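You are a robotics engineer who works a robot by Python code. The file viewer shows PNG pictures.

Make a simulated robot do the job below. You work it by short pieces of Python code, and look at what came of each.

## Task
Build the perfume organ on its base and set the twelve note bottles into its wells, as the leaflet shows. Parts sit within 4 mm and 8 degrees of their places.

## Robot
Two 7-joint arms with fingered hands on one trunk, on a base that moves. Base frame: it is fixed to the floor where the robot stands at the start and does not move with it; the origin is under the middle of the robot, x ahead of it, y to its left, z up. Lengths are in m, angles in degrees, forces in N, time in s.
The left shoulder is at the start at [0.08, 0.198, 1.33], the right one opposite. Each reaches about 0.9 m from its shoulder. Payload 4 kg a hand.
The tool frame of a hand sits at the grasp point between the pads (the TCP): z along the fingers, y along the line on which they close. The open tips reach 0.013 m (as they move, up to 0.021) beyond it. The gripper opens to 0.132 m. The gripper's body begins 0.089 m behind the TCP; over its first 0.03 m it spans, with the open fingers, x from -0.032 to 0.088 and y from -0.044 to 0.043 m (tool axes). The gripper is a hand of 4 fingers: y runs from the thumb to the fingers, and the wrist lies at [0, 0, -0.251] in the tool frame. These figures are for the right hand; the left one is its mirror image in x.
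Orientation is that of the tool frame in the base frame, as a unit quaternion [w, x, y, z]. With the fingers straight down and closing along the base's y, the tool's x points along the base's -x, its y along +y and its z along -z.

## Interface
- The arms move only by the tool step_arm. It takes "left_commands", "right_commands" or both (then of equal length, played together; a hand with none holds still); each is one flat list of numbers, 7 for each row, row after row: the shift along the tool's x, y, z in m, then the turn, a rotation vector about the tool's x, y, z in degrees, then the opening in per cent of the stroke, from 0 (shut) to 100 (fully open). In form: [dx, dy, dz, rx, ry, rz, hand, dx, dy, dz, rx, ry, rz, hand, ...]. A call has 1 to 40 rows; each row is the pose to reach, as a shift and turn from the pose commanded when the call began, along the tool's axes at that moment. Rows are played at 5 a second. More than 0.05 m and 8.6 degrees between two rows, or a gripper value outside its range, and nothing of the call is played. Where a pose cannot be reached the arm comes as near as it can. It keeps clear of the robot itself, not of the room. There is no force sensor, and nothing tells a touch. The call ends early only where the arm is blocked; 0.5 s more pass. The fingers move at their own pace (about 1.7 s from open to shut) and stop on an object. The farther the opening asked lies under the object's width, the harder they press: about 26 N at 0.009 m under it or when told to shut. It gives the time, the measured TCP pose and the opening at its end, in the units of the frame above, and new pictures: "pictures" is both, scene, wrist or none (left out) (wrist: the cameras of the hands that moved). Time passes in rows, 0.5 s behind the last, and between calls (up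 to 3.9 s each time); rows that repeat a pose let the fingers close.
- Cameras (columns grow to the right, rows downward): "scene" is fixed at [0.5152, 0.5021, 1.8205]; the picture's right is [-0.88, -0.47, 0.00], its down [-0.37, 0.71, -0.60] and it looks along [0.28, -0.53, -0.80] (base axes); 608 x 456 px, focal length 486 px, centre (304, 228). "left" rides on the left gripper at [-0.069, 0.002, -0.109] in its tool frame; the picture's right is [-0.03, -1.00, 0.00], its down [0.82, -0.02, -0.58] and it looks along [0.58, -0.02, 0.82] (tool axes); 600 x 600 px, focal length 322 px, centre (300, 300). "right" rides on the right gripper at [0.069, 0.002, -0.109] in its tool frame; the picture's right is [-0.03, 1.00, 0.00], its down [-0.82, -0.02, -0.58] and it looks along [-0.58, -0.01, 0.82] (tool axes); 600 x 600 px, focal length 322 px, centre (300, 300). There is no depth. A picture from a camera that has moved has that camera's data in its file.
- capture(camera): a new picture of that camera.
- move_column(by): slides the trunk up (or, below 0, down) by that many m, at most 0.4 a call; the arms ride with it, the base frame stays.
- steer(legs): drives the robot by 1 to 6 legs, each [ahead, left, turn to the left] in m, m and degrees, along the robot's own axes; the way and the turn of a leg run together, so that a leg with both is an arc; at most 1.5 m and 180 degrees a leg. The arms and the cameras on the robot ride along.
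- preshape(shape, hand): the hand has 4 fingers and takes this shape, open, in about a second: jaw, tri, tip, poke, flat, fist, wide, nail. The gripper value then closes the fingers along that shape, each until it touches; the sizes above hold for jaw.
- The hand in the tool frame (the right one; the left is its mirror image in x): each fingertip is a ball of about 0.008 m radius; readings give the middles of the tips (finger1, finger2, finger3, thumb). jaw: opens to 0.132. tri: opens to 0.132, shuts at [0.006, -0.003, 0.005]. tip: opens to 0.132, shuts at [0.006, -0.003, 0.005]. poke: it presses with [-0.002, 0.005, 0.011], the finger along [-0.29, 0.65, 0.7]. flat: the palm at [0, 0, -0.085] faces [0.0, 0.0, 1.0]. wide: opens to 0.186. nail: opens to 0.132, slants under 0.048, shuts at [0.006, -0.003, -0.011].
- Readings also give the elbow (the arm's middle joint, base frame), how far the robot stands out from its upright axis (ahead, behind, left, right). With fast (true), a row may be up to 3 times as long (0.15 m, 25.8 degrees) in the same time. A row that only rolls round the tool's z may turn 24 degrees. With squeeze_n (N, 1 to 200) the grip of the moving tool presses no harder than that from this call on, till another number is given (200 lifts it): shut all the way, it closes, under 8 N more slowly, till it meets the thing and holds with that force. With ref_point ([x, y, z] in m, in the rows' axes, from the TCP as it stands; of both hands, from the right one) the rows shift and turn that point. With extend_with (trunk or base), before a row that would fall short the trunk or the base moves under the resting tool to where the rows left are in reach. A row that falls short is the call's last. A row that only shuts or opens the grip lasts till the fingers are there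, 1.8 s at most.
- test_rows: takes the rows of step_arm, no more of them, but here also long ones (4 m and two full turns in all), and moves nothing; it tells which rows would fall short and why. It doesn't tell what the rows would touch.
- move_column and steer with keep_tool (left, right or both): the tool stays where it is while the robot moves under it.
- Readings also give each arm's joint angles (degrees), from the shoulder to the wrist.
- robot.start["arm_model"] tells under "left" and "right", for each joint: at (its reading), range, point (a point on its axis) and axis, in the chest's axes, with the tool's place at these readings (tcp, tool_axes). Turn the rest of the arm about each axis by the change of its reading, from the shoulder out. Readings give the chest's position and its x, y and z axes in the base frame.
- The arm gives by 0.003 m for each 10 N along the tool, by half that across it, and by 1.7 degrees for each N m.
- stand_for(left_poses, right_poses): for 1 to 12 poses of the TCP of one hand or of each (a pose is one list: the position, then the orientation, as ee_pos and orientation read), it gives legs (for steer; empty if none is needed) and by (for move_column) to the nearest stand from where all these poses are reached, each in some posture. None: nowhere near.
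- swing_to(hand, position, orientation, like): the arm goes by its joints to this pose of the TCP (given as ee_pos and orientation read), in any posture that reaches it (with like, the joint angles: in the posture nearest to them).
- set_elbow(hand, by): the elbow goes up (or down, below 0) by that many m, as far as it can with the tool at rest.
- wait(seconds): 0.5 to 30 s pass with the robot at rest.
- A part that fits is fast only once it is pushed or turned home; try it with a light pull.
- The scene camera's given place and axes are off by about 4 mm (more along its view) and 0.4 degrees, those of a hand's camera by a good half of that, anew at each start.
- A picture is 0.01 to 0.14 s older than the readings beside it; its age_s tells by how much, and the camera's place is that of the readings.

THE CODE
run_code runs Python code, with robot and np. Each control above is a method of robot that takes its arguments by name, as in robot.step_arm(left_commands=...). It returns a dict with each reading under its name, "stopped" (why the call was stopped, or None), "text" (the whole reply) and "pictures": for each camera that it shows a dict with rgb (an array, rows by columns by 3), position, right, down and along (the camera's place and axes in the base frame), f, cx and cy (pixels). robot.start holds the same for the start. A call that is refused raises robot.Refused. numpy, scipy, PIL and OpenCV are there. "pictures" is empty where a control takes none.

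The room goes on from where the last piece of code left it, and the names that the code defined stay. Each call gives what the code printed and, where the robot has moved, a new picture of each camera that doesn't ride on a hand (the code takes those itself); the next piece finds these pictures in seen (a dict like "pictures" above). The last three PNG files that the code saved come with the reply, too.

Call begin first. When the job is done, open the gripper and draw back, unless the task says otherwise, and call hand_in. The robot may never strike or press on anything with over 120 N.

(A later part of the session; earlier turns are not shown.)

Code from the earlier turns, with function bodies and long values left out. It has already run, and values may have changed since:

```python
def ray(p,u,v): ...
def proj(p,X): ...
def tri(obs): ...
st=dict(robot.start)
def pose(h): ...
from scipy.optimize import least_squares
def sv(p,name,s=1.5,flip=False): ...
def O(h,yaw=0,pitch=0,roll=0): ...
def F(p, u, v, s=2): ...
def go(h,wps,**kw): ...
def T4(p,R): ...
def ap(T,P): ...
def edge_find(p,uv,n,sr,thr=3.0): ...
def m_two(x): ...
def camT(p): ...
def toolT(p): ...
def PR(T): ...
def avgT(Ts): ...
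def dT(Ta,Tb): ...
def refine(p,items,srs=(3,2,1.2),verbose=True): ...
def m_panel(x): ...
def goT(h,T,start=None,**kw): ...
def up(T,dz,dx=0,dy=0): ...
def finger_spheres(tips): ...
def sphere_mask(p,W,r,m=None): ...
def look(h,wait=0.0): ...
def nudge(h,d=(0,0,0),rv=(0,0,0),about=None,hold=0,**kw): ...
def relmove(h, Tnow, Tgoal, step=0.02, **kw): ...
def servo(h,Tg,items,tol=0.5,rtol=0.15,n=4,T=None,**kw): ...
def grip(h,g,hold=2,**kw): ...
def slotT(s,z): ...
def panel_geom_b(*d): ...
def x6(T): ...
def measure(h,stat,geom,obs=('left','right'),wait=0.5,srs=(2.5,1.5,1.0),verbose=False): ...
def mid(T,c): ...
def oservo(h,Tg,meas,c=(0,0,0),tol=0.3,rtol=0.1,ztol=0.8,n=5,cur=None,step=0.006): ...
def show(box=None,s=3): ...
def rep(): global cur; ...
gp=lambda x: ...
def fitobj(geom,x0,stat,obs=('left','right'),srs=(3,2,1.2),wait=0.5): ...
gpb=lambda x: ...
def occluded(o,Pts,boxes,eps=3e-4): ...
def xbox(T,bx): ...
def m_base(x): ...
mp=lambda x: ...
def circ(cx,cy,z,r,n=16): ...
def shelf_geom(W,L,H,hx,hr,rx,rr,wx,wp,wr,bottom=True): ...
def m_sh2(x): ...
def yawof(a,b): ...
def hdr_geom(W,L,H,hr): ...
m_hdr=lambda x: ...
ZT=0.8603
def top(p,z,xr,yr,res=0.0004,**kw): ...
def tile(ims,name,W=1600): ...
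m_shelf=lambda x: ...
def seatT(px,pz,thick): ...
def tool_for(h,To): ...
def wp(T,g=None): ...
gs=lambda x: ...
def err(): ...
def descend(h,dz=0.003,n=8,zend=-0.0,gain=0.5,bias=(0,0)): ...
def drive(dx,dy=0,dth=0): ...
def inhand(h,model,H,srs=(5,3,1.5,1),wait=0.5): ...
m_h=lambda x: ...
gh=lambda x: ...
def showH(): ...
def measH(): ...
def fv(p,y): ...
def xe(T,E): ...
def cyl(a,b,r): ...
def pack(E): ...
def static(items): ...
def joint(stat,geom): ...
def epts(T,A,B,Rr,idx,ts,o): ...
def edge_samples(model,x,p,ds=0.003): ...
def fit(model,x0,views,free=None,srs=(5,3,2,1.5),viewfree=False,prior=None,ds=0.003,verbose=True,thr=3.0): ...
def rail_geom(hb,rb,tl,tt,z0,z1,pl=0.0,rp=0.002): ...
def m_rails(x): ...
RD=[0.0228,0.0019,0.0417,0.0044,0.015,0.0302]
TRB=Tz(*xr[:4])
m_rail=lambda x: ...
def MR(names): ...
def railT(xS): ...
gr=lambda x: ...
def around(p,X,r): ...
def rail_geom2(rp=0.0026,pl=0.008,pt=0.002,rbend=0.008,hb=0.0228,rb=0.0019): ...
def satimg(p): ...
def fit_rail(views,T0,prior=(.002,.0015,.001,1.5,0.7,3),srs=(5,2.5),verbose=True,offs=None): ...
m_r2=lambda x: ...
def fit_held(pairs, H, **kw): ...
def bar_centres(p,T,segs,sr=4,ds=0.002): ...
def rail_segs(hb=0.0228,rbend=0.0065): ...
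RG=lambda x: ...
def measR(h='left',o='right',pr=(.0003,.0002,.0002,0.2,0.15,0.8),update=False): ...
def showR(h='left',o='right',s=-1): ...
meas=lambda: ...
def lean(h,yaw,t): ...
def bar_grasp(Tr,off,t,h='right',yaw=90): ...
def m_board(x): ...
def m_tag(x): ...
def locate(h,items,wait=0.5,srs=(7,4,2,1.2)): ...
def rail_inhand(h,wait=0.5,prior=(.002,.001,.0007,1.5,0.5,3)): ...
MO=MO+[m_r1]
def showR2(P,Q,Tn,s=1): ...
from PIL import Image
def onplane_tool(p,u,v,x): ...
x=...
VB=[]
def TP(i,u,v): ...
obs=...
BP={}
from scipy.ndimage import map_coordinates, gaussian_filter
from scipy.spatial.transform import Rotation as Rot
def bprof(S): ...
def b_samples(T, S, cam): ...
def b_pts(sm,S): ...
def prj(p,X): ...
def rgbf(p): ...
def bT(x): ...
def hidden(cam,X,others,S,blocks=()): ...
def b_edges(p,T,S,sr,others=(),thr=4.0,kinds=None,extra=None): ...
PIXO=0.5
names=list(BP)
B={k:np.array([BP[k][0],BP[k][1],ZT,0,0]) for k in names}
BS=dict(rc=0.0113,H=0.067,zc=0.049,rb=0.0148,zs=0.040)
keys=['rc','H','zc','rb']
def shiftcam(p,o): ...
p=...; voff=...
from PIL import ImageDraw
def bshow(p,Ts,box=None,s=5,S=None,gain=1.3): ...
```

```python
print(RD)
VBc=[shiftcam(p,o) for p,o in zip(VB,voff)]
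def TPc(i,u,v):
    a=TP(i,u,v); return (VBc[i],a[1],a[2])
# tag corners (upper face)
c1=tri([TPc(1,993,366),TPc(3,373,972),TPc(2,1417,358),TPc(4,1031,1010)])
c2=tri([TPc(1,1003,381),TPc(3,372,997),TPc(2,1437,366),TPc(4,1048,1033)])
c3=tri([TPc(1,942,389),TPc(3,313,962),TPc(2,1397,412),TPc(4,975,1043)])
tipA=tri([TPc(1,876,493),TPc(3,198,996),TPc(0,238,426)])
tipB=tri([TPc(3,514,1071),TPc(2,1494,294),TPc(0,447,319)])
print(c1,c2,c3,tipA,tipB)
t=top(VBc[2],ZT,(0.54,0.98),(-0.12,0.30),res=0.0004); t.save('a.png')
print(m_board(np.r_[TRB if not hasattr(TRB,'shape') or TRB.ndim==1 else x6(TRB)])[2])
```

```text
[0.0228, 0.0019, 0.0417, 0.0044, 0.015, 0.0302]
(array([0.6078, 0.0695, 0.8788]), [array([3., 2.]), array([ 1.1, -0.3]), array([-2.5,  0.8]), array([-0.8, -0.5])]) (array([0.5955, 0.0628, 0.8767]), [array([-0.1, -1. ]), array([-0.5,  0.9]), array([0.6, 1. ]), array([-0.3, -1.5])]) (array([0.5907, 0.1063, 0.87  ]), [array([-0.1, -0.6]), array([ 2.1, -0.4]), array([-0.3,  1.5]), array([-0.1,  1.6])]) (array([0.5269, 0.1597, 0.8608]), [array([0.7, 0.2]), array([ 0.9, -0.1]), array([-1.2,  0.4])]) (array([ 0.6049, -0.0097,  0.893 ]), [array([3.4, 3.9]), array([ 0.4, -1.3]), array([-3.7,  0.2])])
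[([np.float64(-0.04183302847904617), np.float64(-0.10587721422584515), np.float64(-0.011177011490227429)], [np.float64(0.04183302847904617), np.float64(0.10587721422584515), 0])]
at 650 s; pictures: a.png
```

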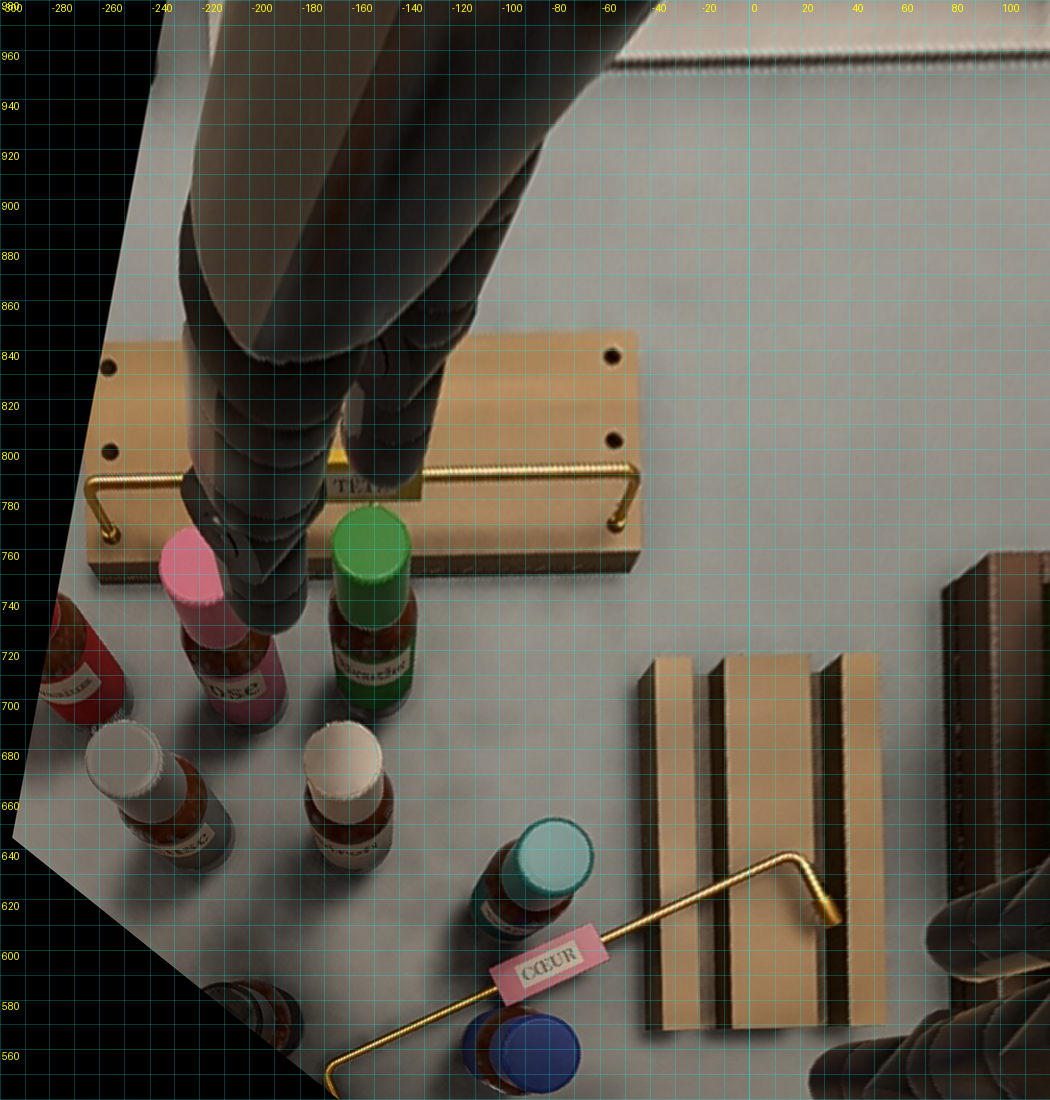

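```python
def fit_bottle(views,x0,prior=(0.003,0.003,0.001,0.3,0.3),srs=(5,3,1.5),others=(),verbose=True,kinds=None,extra=None,xp=None):
    x=np.array(x0,float); xp=np.array(x0 if xp is None else xp,float); sc=np.array([1e-3,1e-3,1e-3,1,1])
    for sr in srs:
        E=[]
        for p in views:
            e=b_edges(p,bT(x),BS,sr,others,kinds=kinds,extra=extra)
            if e: E.append((p,b_pts([a[0] for a in e],BS)[0],np.array([a[1] for a in e]),np.array([a[2] for a in e]),np.array([a[3] for a in e])))
        def res(z):
            T=bT(z*sc); r=[((prj(p,P@T[:3,:3].T+T[:3,3])-uv)*n).sum(1)*w/0.35 for p,P,uv,n,w in E]
            return np.concatenate(r+[(z*sc-xp)/np.array(prior)*1.0])
        s=least_squares(res,x/sc,loss='soft_l1'); x=s.x*sc
    sd=np.sqrt(np.diag(np.linalg.pinv(s.jac.T@s.jac)))
    if verbose: print(' bottle',(x[:3]*1000).round(2),'tilt',x[3:].round(2),'sd',sd.round(2),'n',[len(e[1]) for e in E],'res %.2f'%(np.median(abs(s.fun[:-5]))*0.35))
    return x
SG={'left':1,'right':-1}
def pinchP(h): return np.array([SG[h]*0.018,0,0.005])
def hand_spheres(h,yt_rear,yt_front):
    out=[]
    for x,yt in((SG[h]*18,yt_rear),(-SG[h]*18,yt_front)):
        ym=np.interp(yt,[8,13,18,27.5,74],[36.5,41,45,51,70]); yd=yt+np.interp(yt,[8,28,74],[15.5,15.5,4])
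        for sg in(1,-1):
            J=np.array([[x,sg*yt,5],[x,sg*yd,-10.5],[x,sg*ym,-43],[x,sg*32,-92]],float); Rr=[(8,8.5),(8.8,9.8),(10.5,12.5)]
            for i in range(3):
                for t in np.linspace(0,1,12): out.append([*(J[i]+t*(J[i+1]-J[i])),Rr[i][0]+t*(Rr[i][1]-Rr[i][0])])
    for x in np.linspace(-24,24,5):
        for y in np.linspace(-32,32,5):
            for z in(-101,-125,-150): out.append([x,y,z,13])
    for y in(-30,0,30):
        for z in(-117,-125): out.append([SG[h]*43,y,z,13])
    for x in(50,70):
        for z in(-112,-130): out.append([-SG[h]*x,0,z,24])
    return np.array(out)/1000
def sd_cyl(P,c,r,z0,z1):
    a=np.hypot(P[:,0]-c[0],P[:,1]-c[1])-r; b=np.maximum(z0-P[:,2],P[:,2]-z1)
    return np.minimum(np.maximum(a,b),0)+np.hypot(np.maximum(a,0),np.maximum(b,0))
def sd_box(P,T,lo,hi):
    Q=(P-T[:3,3])@T[:3,:3]; q=np.maximum(np.array(lo)-Q,Q-np.array(hi))
    return np.linalg.norm(np.maximum(q,0),axis=1)+np.minimum(q.max(1),0)
def sd_bottle(P,b): return np.minimum(sd_cyl(P,b,BS['rb'],b[2],b[2]+0.044),sd_cyl(P,b,BS['rc'],b[2]+0.044,b[2]+BS['H']))
def boxes_of(items):
    o=[]
    for m_,x_ in items:
        T,e,bx=m_(x_)
        for lo,hi in bx: o.append((m_.__name__,T,np.array(lo,float),np.array(hi,float)))
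    return o
OB=boxes_of(MO)
for o in OB: print(o[0],o[1][:3,3].round(4),o[2].round(4),o[3].round(4))
XOB=[]
def clear(h,Tt,yr,yf,skip=(),n=3):
    Sx=hand_spheres(h,yr,yf); P=Sx[:,:3]@Tt[:3,:3].T+Tt[:3,3]; r=Sx[:,3]; o=[]
    for k,b in B.items():
        if k not in skip: o.append(((sd_bottle(P,b)-r).min(),k))
    for nm,T,lo,hi in OB+XOB: o.append(((sd_box(P,T,lo,hi)-r).min(),nm))
    o.append(((P[:,2]-r).min()-ZT,'table')); o.sort()
    return [(round(a*1000,1),b) for a,b in o[:n]]
def bgrasp(h,b,R,zg=0.060):
    return T4(np.array(b[:3])+[0,0,zg]-R@pinchP(h),R)
B['yellow']=np.array([0.96,0.255,ZT,0,0]);B['purple']=np.array([0.91,-0.58,ZT,0,0]);B['brown']=np.array([1.071,-0.636,ZT,0,0])
Tg=bgrasp('left',B['blue'],O('left',0)); print(clear('left',Tg,25,25,['blue']))
go('left',[((0.60,0.14,1.0),O('left',0),26),wp(up(Tg,0.03),26)],hold=3)
p=look('left',0.5)
oth=lambda k:[B[j] for j in B if j!=k]
x=fit_bottle([p],B['blue'],others=oth('blue'))
bshow(p,[bT(x)],box=[150,130,450,430],s=4).save('a.png')
```

```text
m_base [ 0.6515 -0.2176  0.8796] [-0.0956 -0.1395 -0.018 ] [0.0956 0.1395 0.    ]
m_panel [ 0.5707 -0.3345  0.8996] [ 0.     -0.0049 -0.032 ] [0.166  0.0049 0.    ]
m_panel [ 0.5707 -0.3345  0.8996] [ 0.0498 -0.0049  0.    ] [0.166  0.0049 0.0403]
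m_panel [ 0.5707 -0.3345  0.8996] [ 0.0998 -0.0049  0.0403] [0.166  0.0049 0.0805]
m_panel [ 0.5707 -0.3345  0.8996] [ 0.1498 -0.0049  0.0805] [0.166  0.0049 0.157 ]
m_panel [ 0.5663 -0.1046  0.8992] [ 0.     -0.0049 -0.032 ] [0.166  0.0049 0.    ]
m_panel [ 0.5663 -0.1046  0.8992] [ 0.0498 -0.0049  0.    ] [0.166  0.0049 0.0403]
m_panel [ 0.5663 -0.1046  0.8992] [ 0.0998 -0.0049  0.0403] [0.166  0.0049 0.0805]
m_panel [ 0.5663 -0.1046  0.8992] [ 0.1498 -0.0049  0.0805] [0.166  0.0049 0.157 ]
<lambda> [ 0.5935 -0.2183  0.9129] [-0.024 -0.13  -0.012] [0.024 0.13  0.   ]
<lambda> [ 0.6436 -0.2177  0.9528] [-0.024 -0.13  -0.012] [0.024 0.13  0.   ]
<lambda> [ 0.6929 -0.2163  0.9928] [-0.024 -0.13  -0.012] [0.024 0.13  0.   ]
<lambda> [ 0.7265 -0.2155  1.0855] [-0.008 -0.13  -0.029] [0.008 0.13  0.   ]
m_tag [ 0.5752 -0.2189  0.9114] [-0.0022 -0.0208  0.015 ] [0.0022 0.0208 0.0302]
Traceback (most recent call last):
  File "code117", line 59, in <module>
    Tg=bgrasp('left',B['blue'],O('left',0)); print(clear('left',Tg,25,25,['blue']))
  File "code117", line 57, in bgrasp
    return T4(np.array(b[:3])+[0,0,zg]-R@pinchP(h),R)
                                       ~^~~~~~~~~~
ValueError: matmul: Input operand 0 does not have enough dimensions (has 0, gufunc core with signature (n?,k),(k,m?)->(n?,m?) requires 1)
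at 650 s; pictures: none, as the robot has not moved
```

```python
print(type(O('left',0)),type(pose('left')[1]))
def bgrasp(h,b,R,zg=0.060):
    return T4(np.array(b[:3])+[0,0,zg]-R.apply(pinchP(h)),R)
Tg=bgrasp('left',B['blue'],O('left',0)); print(Tg.round(4),up(Tg,0.03)[:3,3]); print(clear('left',Tg,25,25,['blue']))
go('left',[((0.60,0.14,1.0),O('left',0),26),wp(up(Tg,0.03),26)],hold=3)
p=look('left',0.5)
oth=lambda k:[B[j] for j in B if j!=k]
x=fit_bottle([p],B['blue'],others=oth('blue'))
bshow(p,[bT(x)],box=[150,130,450,430],s=4).save('a.png')
```

```text
<class 'scipy.spatial.transform._rotation.Rotation'> <class 'scipy.spatial.transform._rotation.Rotation'>
[[ 1.      0.      0.      0.543 ]
 [ 0.     -1.      0.      0.1011]
 [ 0.      0.     -1.      0.9253]
 [ 0.      0.      0.      1.    ]] [0.543  0.1011 0.9553]
[(np.float64(32.6), 'black'), (np.float64(40.3), 'teal'), (np.float64(52.0), 'table')]
left at [0.5415 0.1006 0.9539] err mm [-1.5 -0.5 -1.4] deg 0.26 w 0.0327
 bottle [560.3  101.84 860.14] tilt [0.03 3.13] sd [0.46 0.1  0.41 0.12 0.49] n [57] res 0.31
at 652 s; pictures: scene, a.png
```

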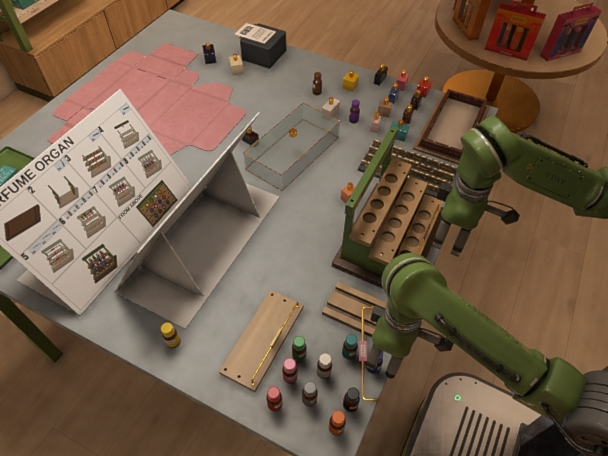

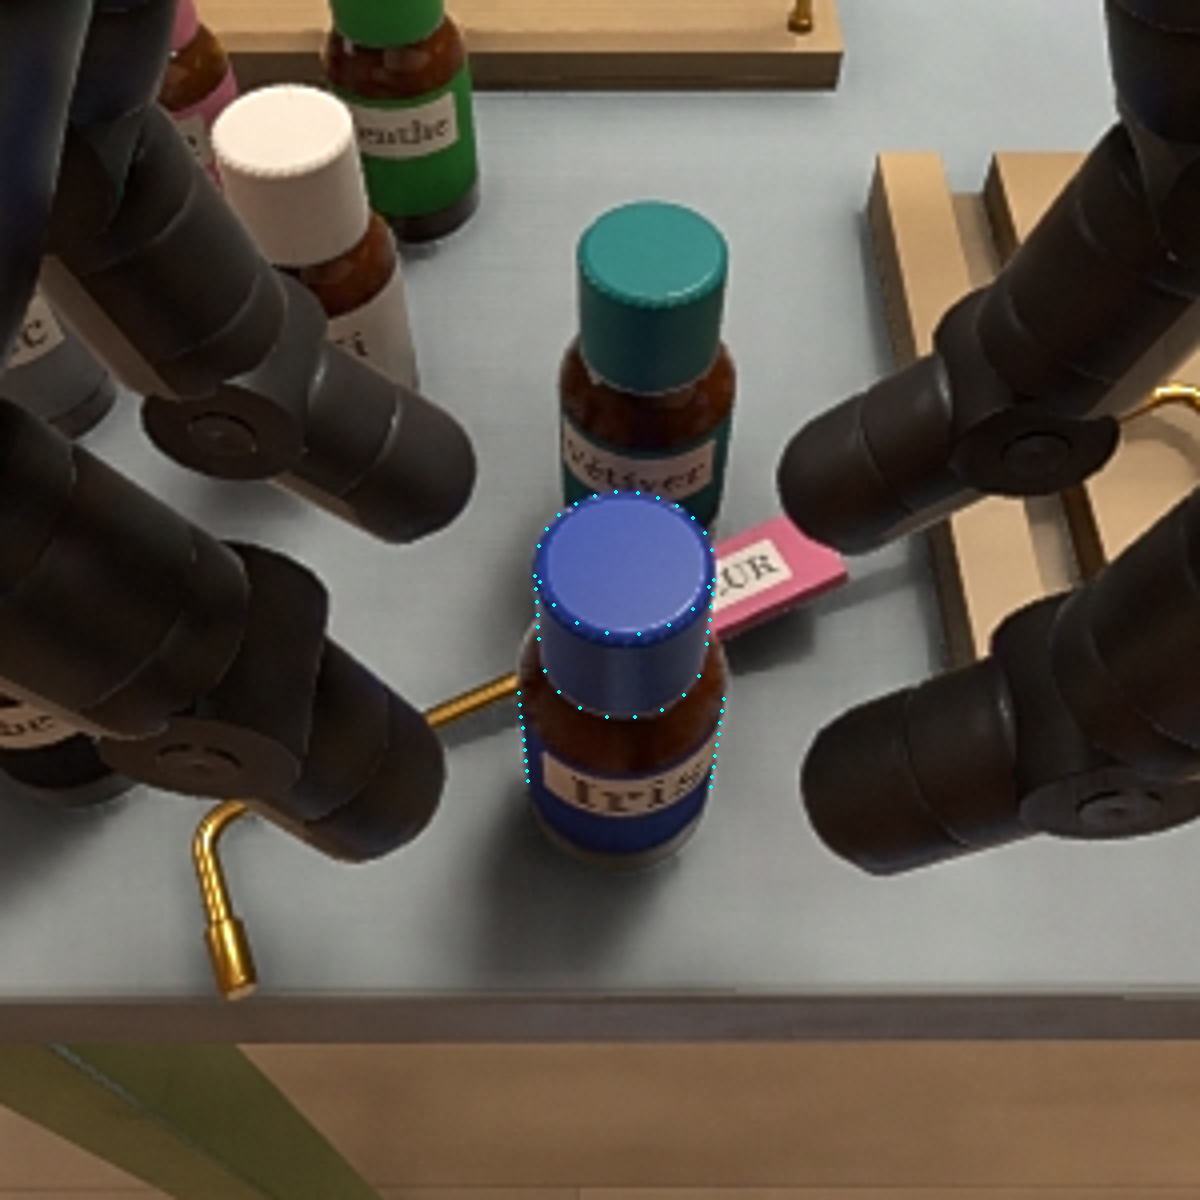

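```python
VB.append(p); voff=np.vstack([voff,np.zeros(6)])
BS.update(dict(rt=0.0111,zt=0.0665,rn=0.0113,zn=0.066,r0=0.0143,z0=0.001))
def b_samples(T,S,cam):
    Ti=np.linalg.inv(T); c=Ti[:3,:3]@cam+Ti[:3,3]
    a0=np.arctan2(c[1],c[0]); d=np.hypot(c[0],c[1]); out=[]
    def ring(a_from,a_to,n,kind):
        for a in np.linspace(a_from,a_to,n): out.append((kind,a,0))
    ring(a0+np.radians(110),a0+np.radians(250),14,'top')
    if d>S['rc']*1.6:
        al=np.arccos(S['rc']/d)
        for sg in (1,-1):
            for t in np.linspace(0.15,0.85,6): out.append(('cs',a0+sg*al,t))
        ring(a0-al*0.8,a0+al*0.8,12,'cb')
    if d>S['rb']*1.8:
        al=np.arccos(S['rb']/d)
        for sg in (1,-1):
            for t in np.linspace(0.22,0.88,9): out.append(('bs',a0+sg*al,t))
        ring(a0-al*0.75,a0+al*0.75,10,'lb')
    return out
BS['zl']=0.007
def b_pts(sm,S):
    P=[];Tn=[]
    for k,a,t in sm:
        ca,sa=np.cos(a),np.sin(a); tn=(-sa,ca,0)
        if k=='top': r,z=S['rt'],S['zt']
        elif k=='cs': r,z=S['rc'],S['zc']+t*(S['zt']-S['zc']); tn=(0,0,1)
        elif k=='cb': r,z=S['rc'],S['zc']
        elif k=='lb': r,z=S['rb'],S['zl']
        elif k=='bs': r,z=S['rb'],t*S['zs']; tn=(0,0,1)
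        P.append((r*ca,r*sa,z));Tn.append(tn)
    return np.array(P),np.array(Tn,float)
def rob(r): return r/(1+r*r/2)**0.25
keys=['rc','zt','zc','rb','zl']
names=[k for k in B if k not in('yellow','purple','brown')]
def calib(srs=(3,2,1.5,1.5)):
  global voff
  for sr in srs:
    BS['rt']=BS['rc']-0.0005
    E=[]
    for vi,p in enumerate(VB):
        rgbf(p); q=shiftcam(p,voff[vi])
        for bi,k in enumerate(names):
            e=b_edges(q,bT(B[k]),BS,sr,[B[j] for j in names if j!=k])
            if e: E.append((vi,bi,[a[0] for a in e],np.array([a[1] for a in e]),np.array([a[2] for a in e]),np.array([a[3] for a in e])))
    nk=len(keys)
    def res(z,raw=False):
        S=dict(BS); S.update({k:z[i]/1000 for i,k in enumerate(keys)}); S['rt']=S['rc']-0.0005
        xy=z[nk:nk+2*len(names)].reshape(-1,2)/1000; vo=z[nk+2*len(names):].reshape(-1,6)*[.001,.001,.001,1,1,1]
        qs=[shiftcam(p,o) for p,o in zip(VB,vo)]; r=[]
        for vi,bi,sm,uv,n,w in E:
            P,_=b_pts(sm,S); r.append(((prj(qs[vi],P+[*xy[bi],ZT])-uv)*n).sum(1)*(1 if raw else w/0.35))
        if raw: return r
        return np.r_[rob(np.concatenate(r)),(vo/[.0005,.0005,.0004,.1,.1,.1]).ravel()]
    z0=np.r_[[BS[k]*1000 for k in keys],np.array([B[k][:2] for k in names]).ravel()*1000,(voff/[.001,.001,.001,1,1,1]).ravel()]
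    s=least_squares(res,z0); z=s.x
    BS.update({k:z[i]/1000 for i,k in enumerate(keys)})
    for bi,k in enumerate(names): B[k][:2]=z[nk+2*bi:nk+2+2*bi]/1000
    voff=z[nk+2*len(names):].reshape(-1,6)*[.001,.001,.001,1,1,1]
    print(sr,z[:nk].round(2),np.median(abs(s.fun))*0.35)
  r=res(z,True); d={}
  for (vi,bi,sm,*_),ri in zip(E,r):
      for a,b in zip(sm,ri): d.setdefault(a[0],[]).append(b)
  print({k:(len(v),np.median(v).round(2),np.median(np.abs(v)).round(2)) for k,v in d.items()})
calib()
print((voff*[1000,1000,1000,1,1,1]).round(2))
bshow(shiftcam(p,voff[-1]),[bT(B[k]) for k in('blue','teal','white')],box=[250,180,430,460],s=5).save('a.png')
```

```text
3 [11.59 68.07 47.84 15.01  7.16] 0.2118087248242096
2 [11.57 68.72 48.61 14.98  8.05] 0.19982680141743586
1.5 [11.57 68.79 48.69 14.99  8.2 ] 0.19392646916799008
1.5 [11.57 68.77 48.65 15.    8.18] 0.1950095475651804
{'top': (585, np.float64(-0.03), np.float64(0.21)), 'cs': (522, np.float64(-0.04), np.float64(0.34)), 'cb': (547, np.float64(-0.03), np.float64(0.13)), 'bs': (770, np.float64(0.03), np.float64(0.17)), 'lb': (393, np.float64(-0.03), np.float64(0.29))}
[[ 0.23  0.14 -0.3  -0.05  0.06  0.05]
 [-0.06  0.26  0.91  0.14 -0.06  0.03]
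 [ 0.4   0.02  0.2   0.01 -0.11  0.04]
 [-0.19  0.09 -0.38 -0.04 -0.02 -0.  ]
 [ 0.06 -0.67  0.22  0.09  0.03 -0.01]
 [-0.44  0.16 -0.64 -0.08  0.03 -0.07]]
at 652 s; pictures: a.png
```

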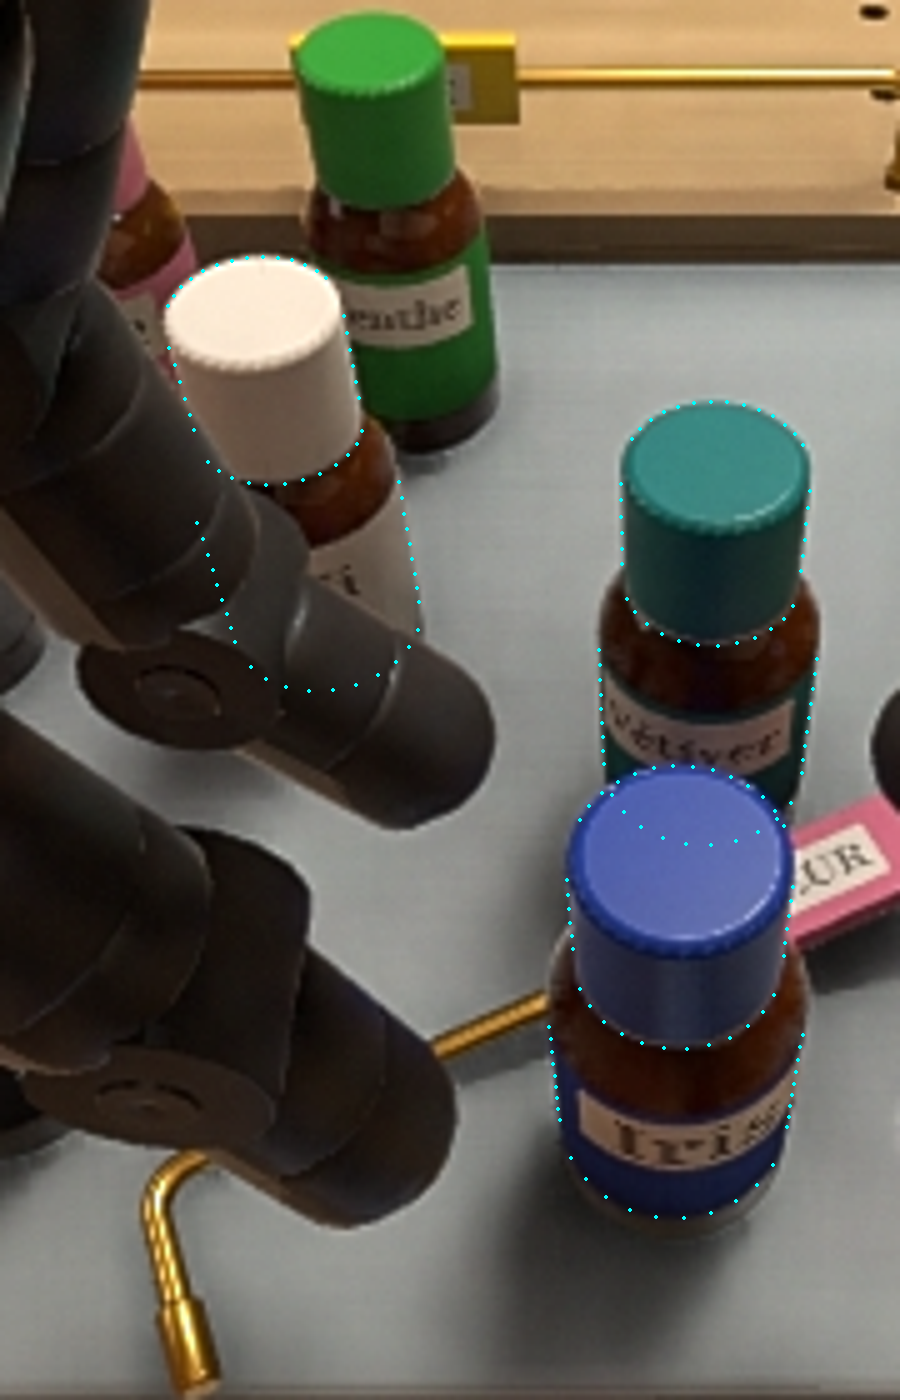

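```python
BS['H']=0.069
def fit_bottle(views,x0,prior=(0.003,0.003,0.001,0.1,0.1),srs=(5,3,1.5),others=(),verbose=True,kinds=None,extra=None,xp=None):
    x=np.array(x0,float); xp=np.array(x0 if xp is None else xp,float); sc=np.array([1e-3,1e-3,1e-3,1,1])
    for sr in srs:
        E=[]
        for p in views:
            e=b_edges(p,bT(x),BS,sr,others,kinds=kinds,extra=extra)
            if e: E.append((p,b_pts([a[0] for a in e],BS)[0],np.array([a[1] for a in e]),np.array([a[2] for a in e]),np.array([a[3] for a in e])))
        def res(z):
            T=bT(z*sc); r=[rob(((prj(p,P@T[:3,:3].T+T[:3,3])-uv)*n).sum(1)*w/0.35) for p,P,uv,n,w in E]
            return np.concatenate(r+[(z*sc-xp)/np.array(prior)*1.0])
        s=least_squares(res,x/sc); x=s.x*sc
    sd=np.sqrt(np.diag(np.linalg.pinv(s.jac.T@s.jac)))
    if verbose: print(' bottle',(x[:3]*1000).round(2),'tilt',x[3:].round(2),'sd',sd.round(2),'n',[len(e[1]) for e in E],'res %.2f'%(np.median(abs(s.fun[:-5]))*0.35))
    return x
def pinch_err(h,p,x,zg):
    # where the grip point of the bottle lies from the pinch point, world axes (mm)
    Tt=toolT(p); return (ap(bT(x),np.array([[0,0,zg]]))[0]-ap(Tt,pinchP(h)[None])[0])*1000
x=fit_bottle([p],B['blue'],others=oth('blue'))
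Tg=bgrasp('left',x,O('left',0),0.061)
go('left',[wp(Tg,26)],step=0.012)
p=look('left',0.5); x=fit_bottle([p],x,others=oth('blue')); print(pinch_err('left',p,x,0.061))
bshow(p,[bT(x)],box=[200,180,400,400],s=5).save('a.png')
```

```text
bottle [561.33 101.85 861.42] tilt [-0.01 -0.  ] sd [0.15 0.06 0.29 0.07 0.09] n [66] res 0.18
left at [0.5441 0.1013 0.9295] err mm [ 0.8 -0.5  2.1] deg 0.49 w 0.0353
 bottle [561.05 101.57 861.19] tilt [0.   0.03] sd [0.12 0.06 0.22 0.07 0.09] n [66] res 0.16
[ 0.1655 -0.7728 -1.7315]
at 654 s; pictures: scene, a.png
```

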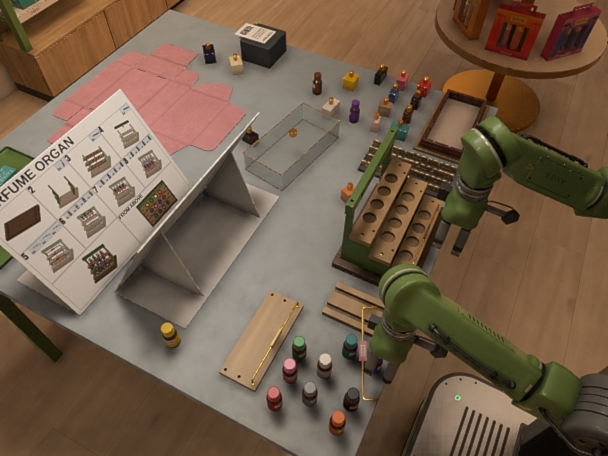

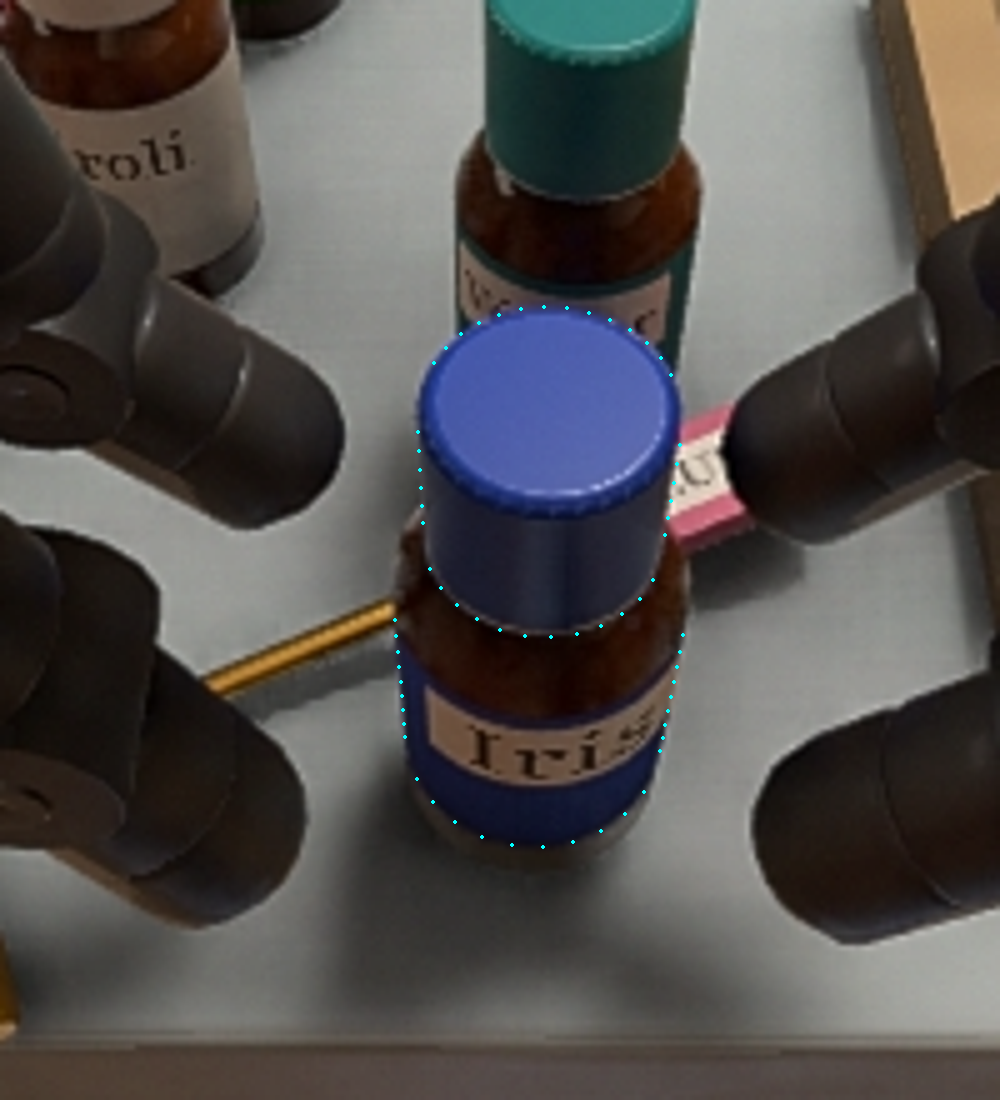

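```python
nudge('left',(0.0002,-0.0012,-0.0015))
p=look('left',0.5); x=fit_bottle([p],x,others=oth('blue')); print(pinch_err('left',p,x,0.061),p['tips'])
grip('left',0,hold=6,squeeze_n=6)
ims=[]
def held(h,x,pr=(0.002,0.002,0.002,2,3),wait=0.5,oth_=(),zg=0.061,srs=(3,1.5)):
    p=look(h,wait); x=fit_bottle([p],x,prior=pr,others=oth_,srs=srs); print('   pinch err',pinch_err(h,p,x,zg).round(2),'w',st[h+'_grip_width'],np.array(p['tips'])[:,1]*1000); return p,x
p,x=held('left',x); ims.append(bshow(p,[bT(x)],box=[220,200,380,380],s=3))
nudge('left',(0,0,0.005)); x[2]+=0.005
p,x=held('left',x); ims.append(bshow(p,[bT(x)],box=[220,200,380,380],s=3))
p,x=held('left',x,wait=10); ims.append(bshow(p,[bT(x)],box=[220,200,380,380],s=3))
tile(ims,'a.png')
```

```text
bottle [561.02 102.6  860.58] tilt [0.03 0.02] sd [0.12 0.06 0.19 0.07 0.09] n [66] res 0.15
[-0.1913  0.4279 -0.3131] [[-0.018, 0.0252, 0.0052], [0.0183, 0.0247, 0.0046], [0.0179, -0.0251, 0.0056], [-0.0182, -0.0242, 0.0048]]
grip 0.0027 [[-0.0181, 0.0065, 0.0055], [0.0178, 0.0164, 0.005], [0.0175, -0.0169, 0.0049], [-0.018, -0.0044, 0.0049]]
 bottle [560.36 102.99 861.06] tilt [0.55 0.43] sd [1.27 0.3  0.55 0.32 1.62] n [30] res 0.18
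   pinch err [-0.46  0.27  0.41] w 0.0027 [  6.5  16.4 -16.9  -4.4]
 bottle [560.05 102.95 866.53] tilt [1.2  1.66] sd [1.26 0.37 0.43 0.39 1.54] n [29] res 0.14
   pinch err [-0.12  0.18  0.05] w 0.0027 [  6.5  16.4 -16.9  -4.4]
 bottle [559.62 103.16 866.5 ] tilt [1.41 2.02] sd [1.25 0.38 0.4  0.4  1.51] n [29] res 0.11
   pinch err [-0.07  0.15 -0.  ] w 0.0027 [  6.5  16.4 -16.9  -4.4]
at 670 s; pictures: scene, a.png
```

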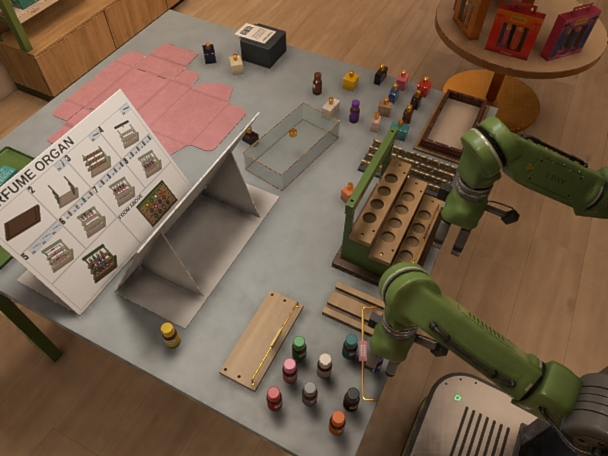

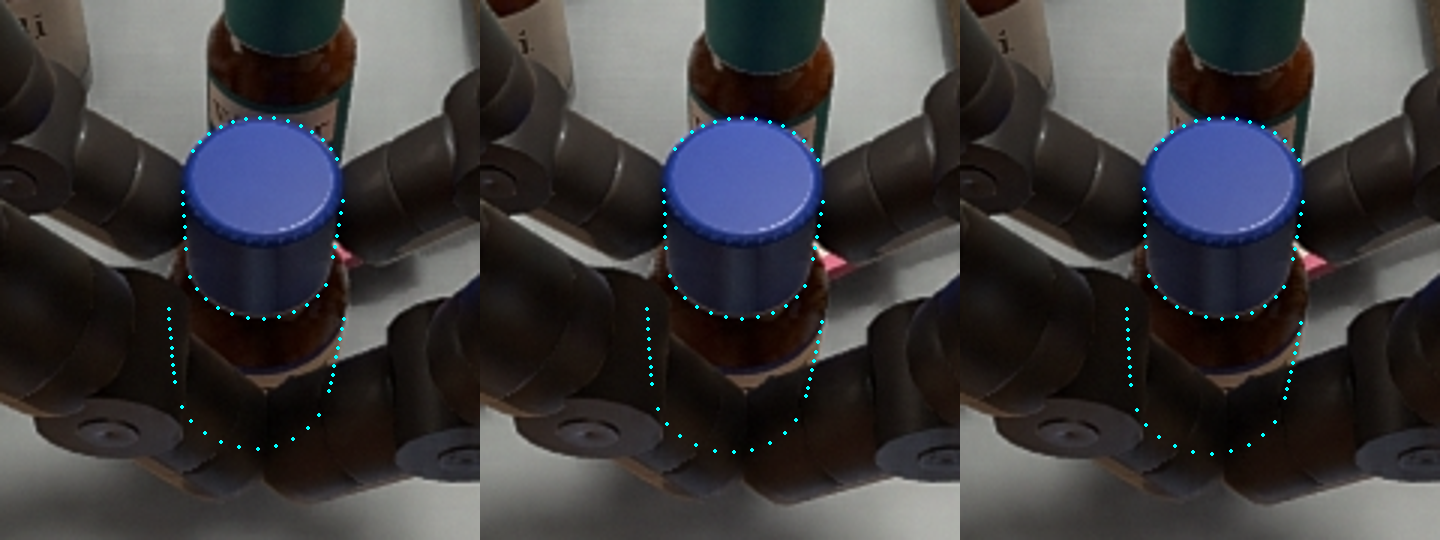

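```python
HB={}
HB['left']=np.linalg.inv(toolT(p))@bT(x)
def bx(T):
    z=T[:3,2]; return np.r_[T[:3,3],np.degrees(-z[1]),np.degrees(z[0])]
def chk(h,wait=0.5,pr=(0.002,0.002,0.002,2,3)):
    p=look(h,wait); x=bx(toolT(p)@HB[h]); x=fit_bottle([p],x,prior=pr,srs=(3,1.5)); print('   pinch err',pinch_err(h,p,x,0.061).round(2),'tips',np.array(p['tips'])[:,1]*1000); return p,x
R0=O('left',0)
T1=bgrasp('left',[0.561,0.103,ZT+0.09],R0,0.061); T2=bgrasp('left',[0.75,0.012,ZT+0.09],R0,0.061); T3=bgrasp('left',[0.75,0.012,ZT+0.012],R0,0.061)
print(clear('left',T2,17,6,['blue']),clear('left',T3,17,6,['blue']))
go('left',[wp(T1,0)],step=0.015); p,x=chk('left')
go('left',[wp(T2,0),wp(T3,0)],step=0.02); p,x=chk('left')
sv(p,'a.png',1.5,True)
```

```text
[(np.float64(45.8), '<lambda>'), (np.float64(56.2), 'm_panel'), (np.float64(73.1), '<lambda>')] [(np.float64(50.8), '<lambda>'), (np.float64(52.3), '<lambda>'), (np.float64(56.1), 'm_panel')]
left at [0.5418 0.1039 1.0152] err mm [-1.2  0.9 -1.1] deg 0.26 w 0.0027
 bottle [557.87 106.01 948.93] tilt [0.72 2.61] sd [1.21 0.29 0.38 0.3  1.46] n [29] res 0.06
   pinch err [ 0.69  0.4  -1.19] tips [  6.5  16.4 -16.9  -4.4]
left at [0.7322 0.0086 0.9396] err mm [ 0.2 -3.4  1.3] deg 0.38 w 0.0027
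 bottle [748.84  11.09 872.45] tilt [0.56 2.32] sd [1.2  0.28 0.38 0.3  1.46] n [30] res 0.07
   pinch err [ 0.55  0.39 -1.1 ] tips [  6.5  16.4 -16.9  -4.4]
at 676 s; pictures: scene, a.png
```

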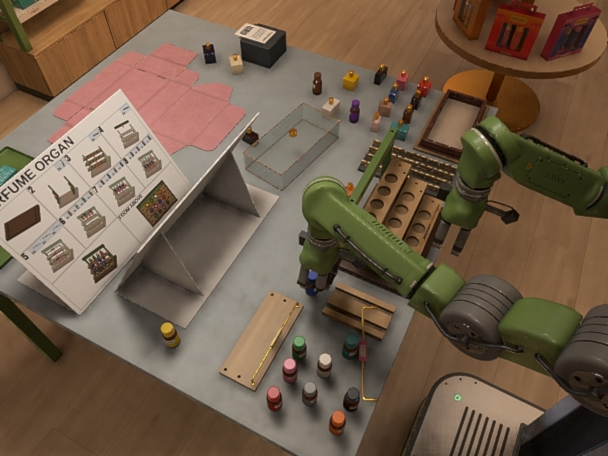

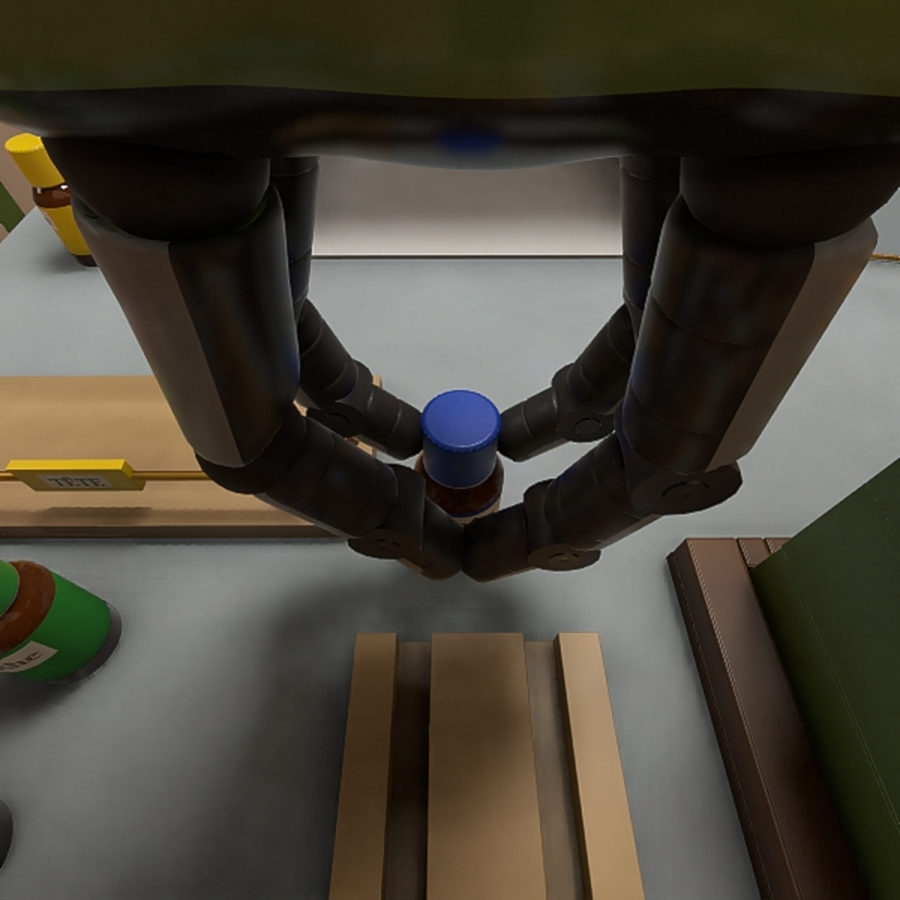

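```python
drive(0.09,0)
p,x=chk('left')
Td=bgrasp('left',[0.86,0.012,ZT+0.006],R0,0.061)
go('left',[wp(Td,0)],step=0.015); p,x=chk('left')
def setdown(h,k,over=0.0012,g=24,lift=0.035):
    p=look(h,0.5); zb=(toolT(p)@HB[h])[2,3]
    nudge(h,(0,0,ZT-zb-over),step=0.003,hold=1)
    grip(h,g,hold=4)
    p=look(h,0.5); x=bx(toolT(p)@HB[h]); x[2]=ZT; x[3:]=0
    x=fit_bottle([p],x,others=oth(k)); print('   released; pinch err',pinch_err(h,p,x,0.061).round(2))
    nudge(h,(0,0,lift),step=0.012)
    p=look(h,0.5); x=fit_bottle([p],x,others=oth(k)); B[k]=np.r_[x[:2],ZT,0,0]
    return p,x
p,x=setdown('left','blue')
sv(p,'a.png',1.5,True)
```

```text
base [0.2554, -0.0581, -0.3]
 bottle [838.96  11.68 872.45] tilt [0.59 2.05] sd [1.16 0.28 0.39 0.29 1.42] n [31] res 0.10
   pinch err [ 0.5   0.39 -1.05] tips [  6.5  16.4 -16.9  -4.4]
left at [0.8436 0.0133 0.9353] err mm [1.6 1.3 3. ] deg 0.34 w 0.0027
 bottle [858.14  14.03 867.81] tilt [0.79 2.42] sd [1.17 0.27 0.38 0.29 1.42] n [31] res 0.10
   pinch err [ 0.59  0.42 -1.15] tips [  6.5  16.4 -16.9  -4.4]
grip 0.0325 [[-0.0175, 0.0243, 0.0044], [0.0187, 0.0246, 0.0053], [0.0179, -0.0235, 0.0058], [-0.0177, -0.0233, 0.0054]]
 bottle [860.81  14.65 860.17] tilt [0.   0.04] sd [0.12 0.06 0.19 0.07 0.09] n [66] res 0.14
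   released; pinch err [0.54 0.35 0.26]
 bottle [860.05  14.23 860.38] tilt [0.03 0.03] sd [0.14 0.06 0.29 0.07 0.09] n [66] res 0.14
at 687 s; pictures: scene, a.png
```

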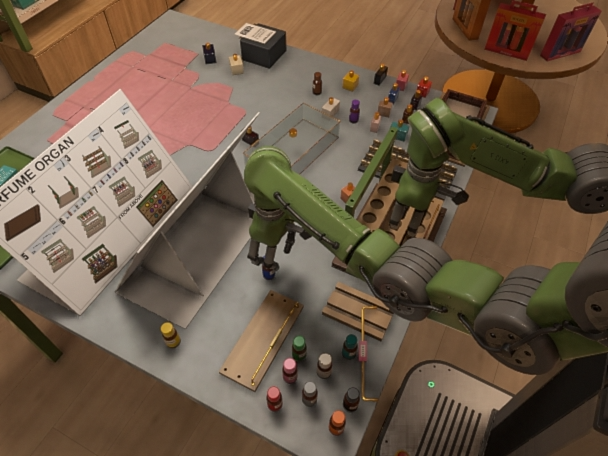

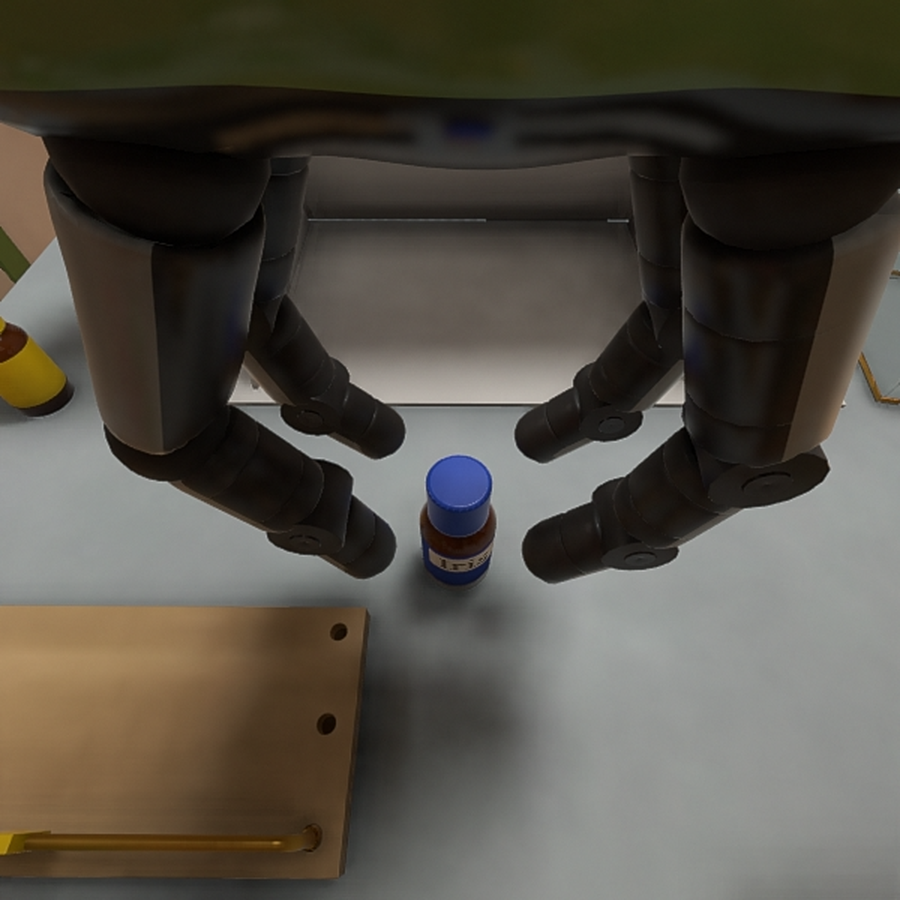

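```python
def hover(h,k,R,g=26,zs=1.0,zg=0.061,dz=0.03):
    Tg=bgrasp(h,B[k],R,zg); print('clearance',clear(h,Tg,8+g*0.66,8+g*0.66,[k]),clear(h,Tg,17,6,[k],1))
    p0,R0_=pose(h); w=[]
    if p0[2]<zs-0.002: w.append((np.r_[p0[:2],zs],R0_,g))
    w+= [(np.r_[Tg[:2,3],max(zs,Tg[2,3]+dz)],R,g),wp(up(Tg,dz),g)]
    go(h,w,step=0.035)
    p=look(h,0.5); x=fit_bottle([p],B[k],others=oth(k),prior=(0.004,0.004,0.001,0.1,0.1),srs=(7,4,1.5)); return p,x
def bpick(h,k,R,g=26,zg=0.061,sq=6,hov=True,x=None):
    if hov: p,x=hover(h,k,R,g,zg=zg)
    assert np.hypot(*(x[:2]-B[k][:2]))<0.006
    go(h,[wp(bgrasp(h,x,R,zg),g)],step=0.012)
    for i in range(4):
        p=look(h,0.5); x=fit_bottle([p],x,others=oth(k),verbose=False); e=pinch_err(h,p,x,zg); print('   centring',e.round(2))
        if np.abs(e[:2]).max()<0.5 and abs(e[2])<0.9: break
        assert np.abs(e).max()<5
        nudge(h,e/1000*0.85)
    HB[h]=np.linalg.inv(toolT(p))@bT(x); ZG[h]=zg
    grip(h,0,hold=6,squeeze_n=sq)
    nudge(h,(0,0,0.006),step=0.003)
    p,x=chk(h)
    ty=np.abs(np.array(p['tips'])[:,1]); assert np.sort(ty)[-2:].sum()>0.028,'not held'
    return p,x
ZG={}
def chk(h,wait=0.5,pr=(0.002,0.002,0.002,2,3)):
    p=look(h,wait); x=bx(toolT(p)@HB[h]); x=fit_bottle([p],x,prior=pr,srs=(3,1.5)); print('   pinch err',pinch_err(h,p,x,ZG.get(h,0.061)).round(2),'tips',np.array(p['tips'])[:,1]*1000)
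    ty=np.abs(np.array(p['tips'])[:,1]); assert np.sort(ty)[-2:].sum()>0.028,'not held'
    return p,x
go('left',[((0.83,0.02,1.0),R0,26)])
drive(-0.04,0)
p,x=bpick('left','teal',R0)
sv(p,'a.png',1.5,True)
```

```text
left at [0.8292 0.02   1.0001] err mm [-0.8  0.   0.1] deg 0.43 w 0.0338
base [0.2189, -0.0625, -0.3]
clearance [(np.float64(15.1), 'white'), (np.float64(35.6), 'black'), (np.float64(53.0), 'table')] [(np.float64(20.2), 'white')]
left at [0.5996 0.0969 0.9572] err mm [ 0.1 -1.   0.9] deg 0.34 w 0.0342
 bottle [619.14  98.55 861.33] tilt [0.06 0.06] sd [0.14 0.06 0.28 0.07 0.09] n [66] res 0.14
left at [0.6016 0.1015 0.9282] err mm [0.5 2.9 0.9] deg 0.26 w 0.0342
   centring [-1.92 -3.05 -2.78]
   centring [-0.42 -0.27 -0.24]
grip 0.0036 [[-0.0174, 0.0056, 0.0048], [0.0178, 0.0173, 0.0051], [0.018, -0.0169, 0.005], [-0.0176, -0.0044, 0.0054]]
 bottle [617.65  99.46 865.69] tilt [0.66 0.52] sd [1.25 0.31 0.5  0.33 1.58] n [30] res 0.11
   pinch err [-0.13 -0.08 -0.53] tips [  5.6  17.3 -16.9  -4.4]
at 700 s; pictures: scene, a.png
```

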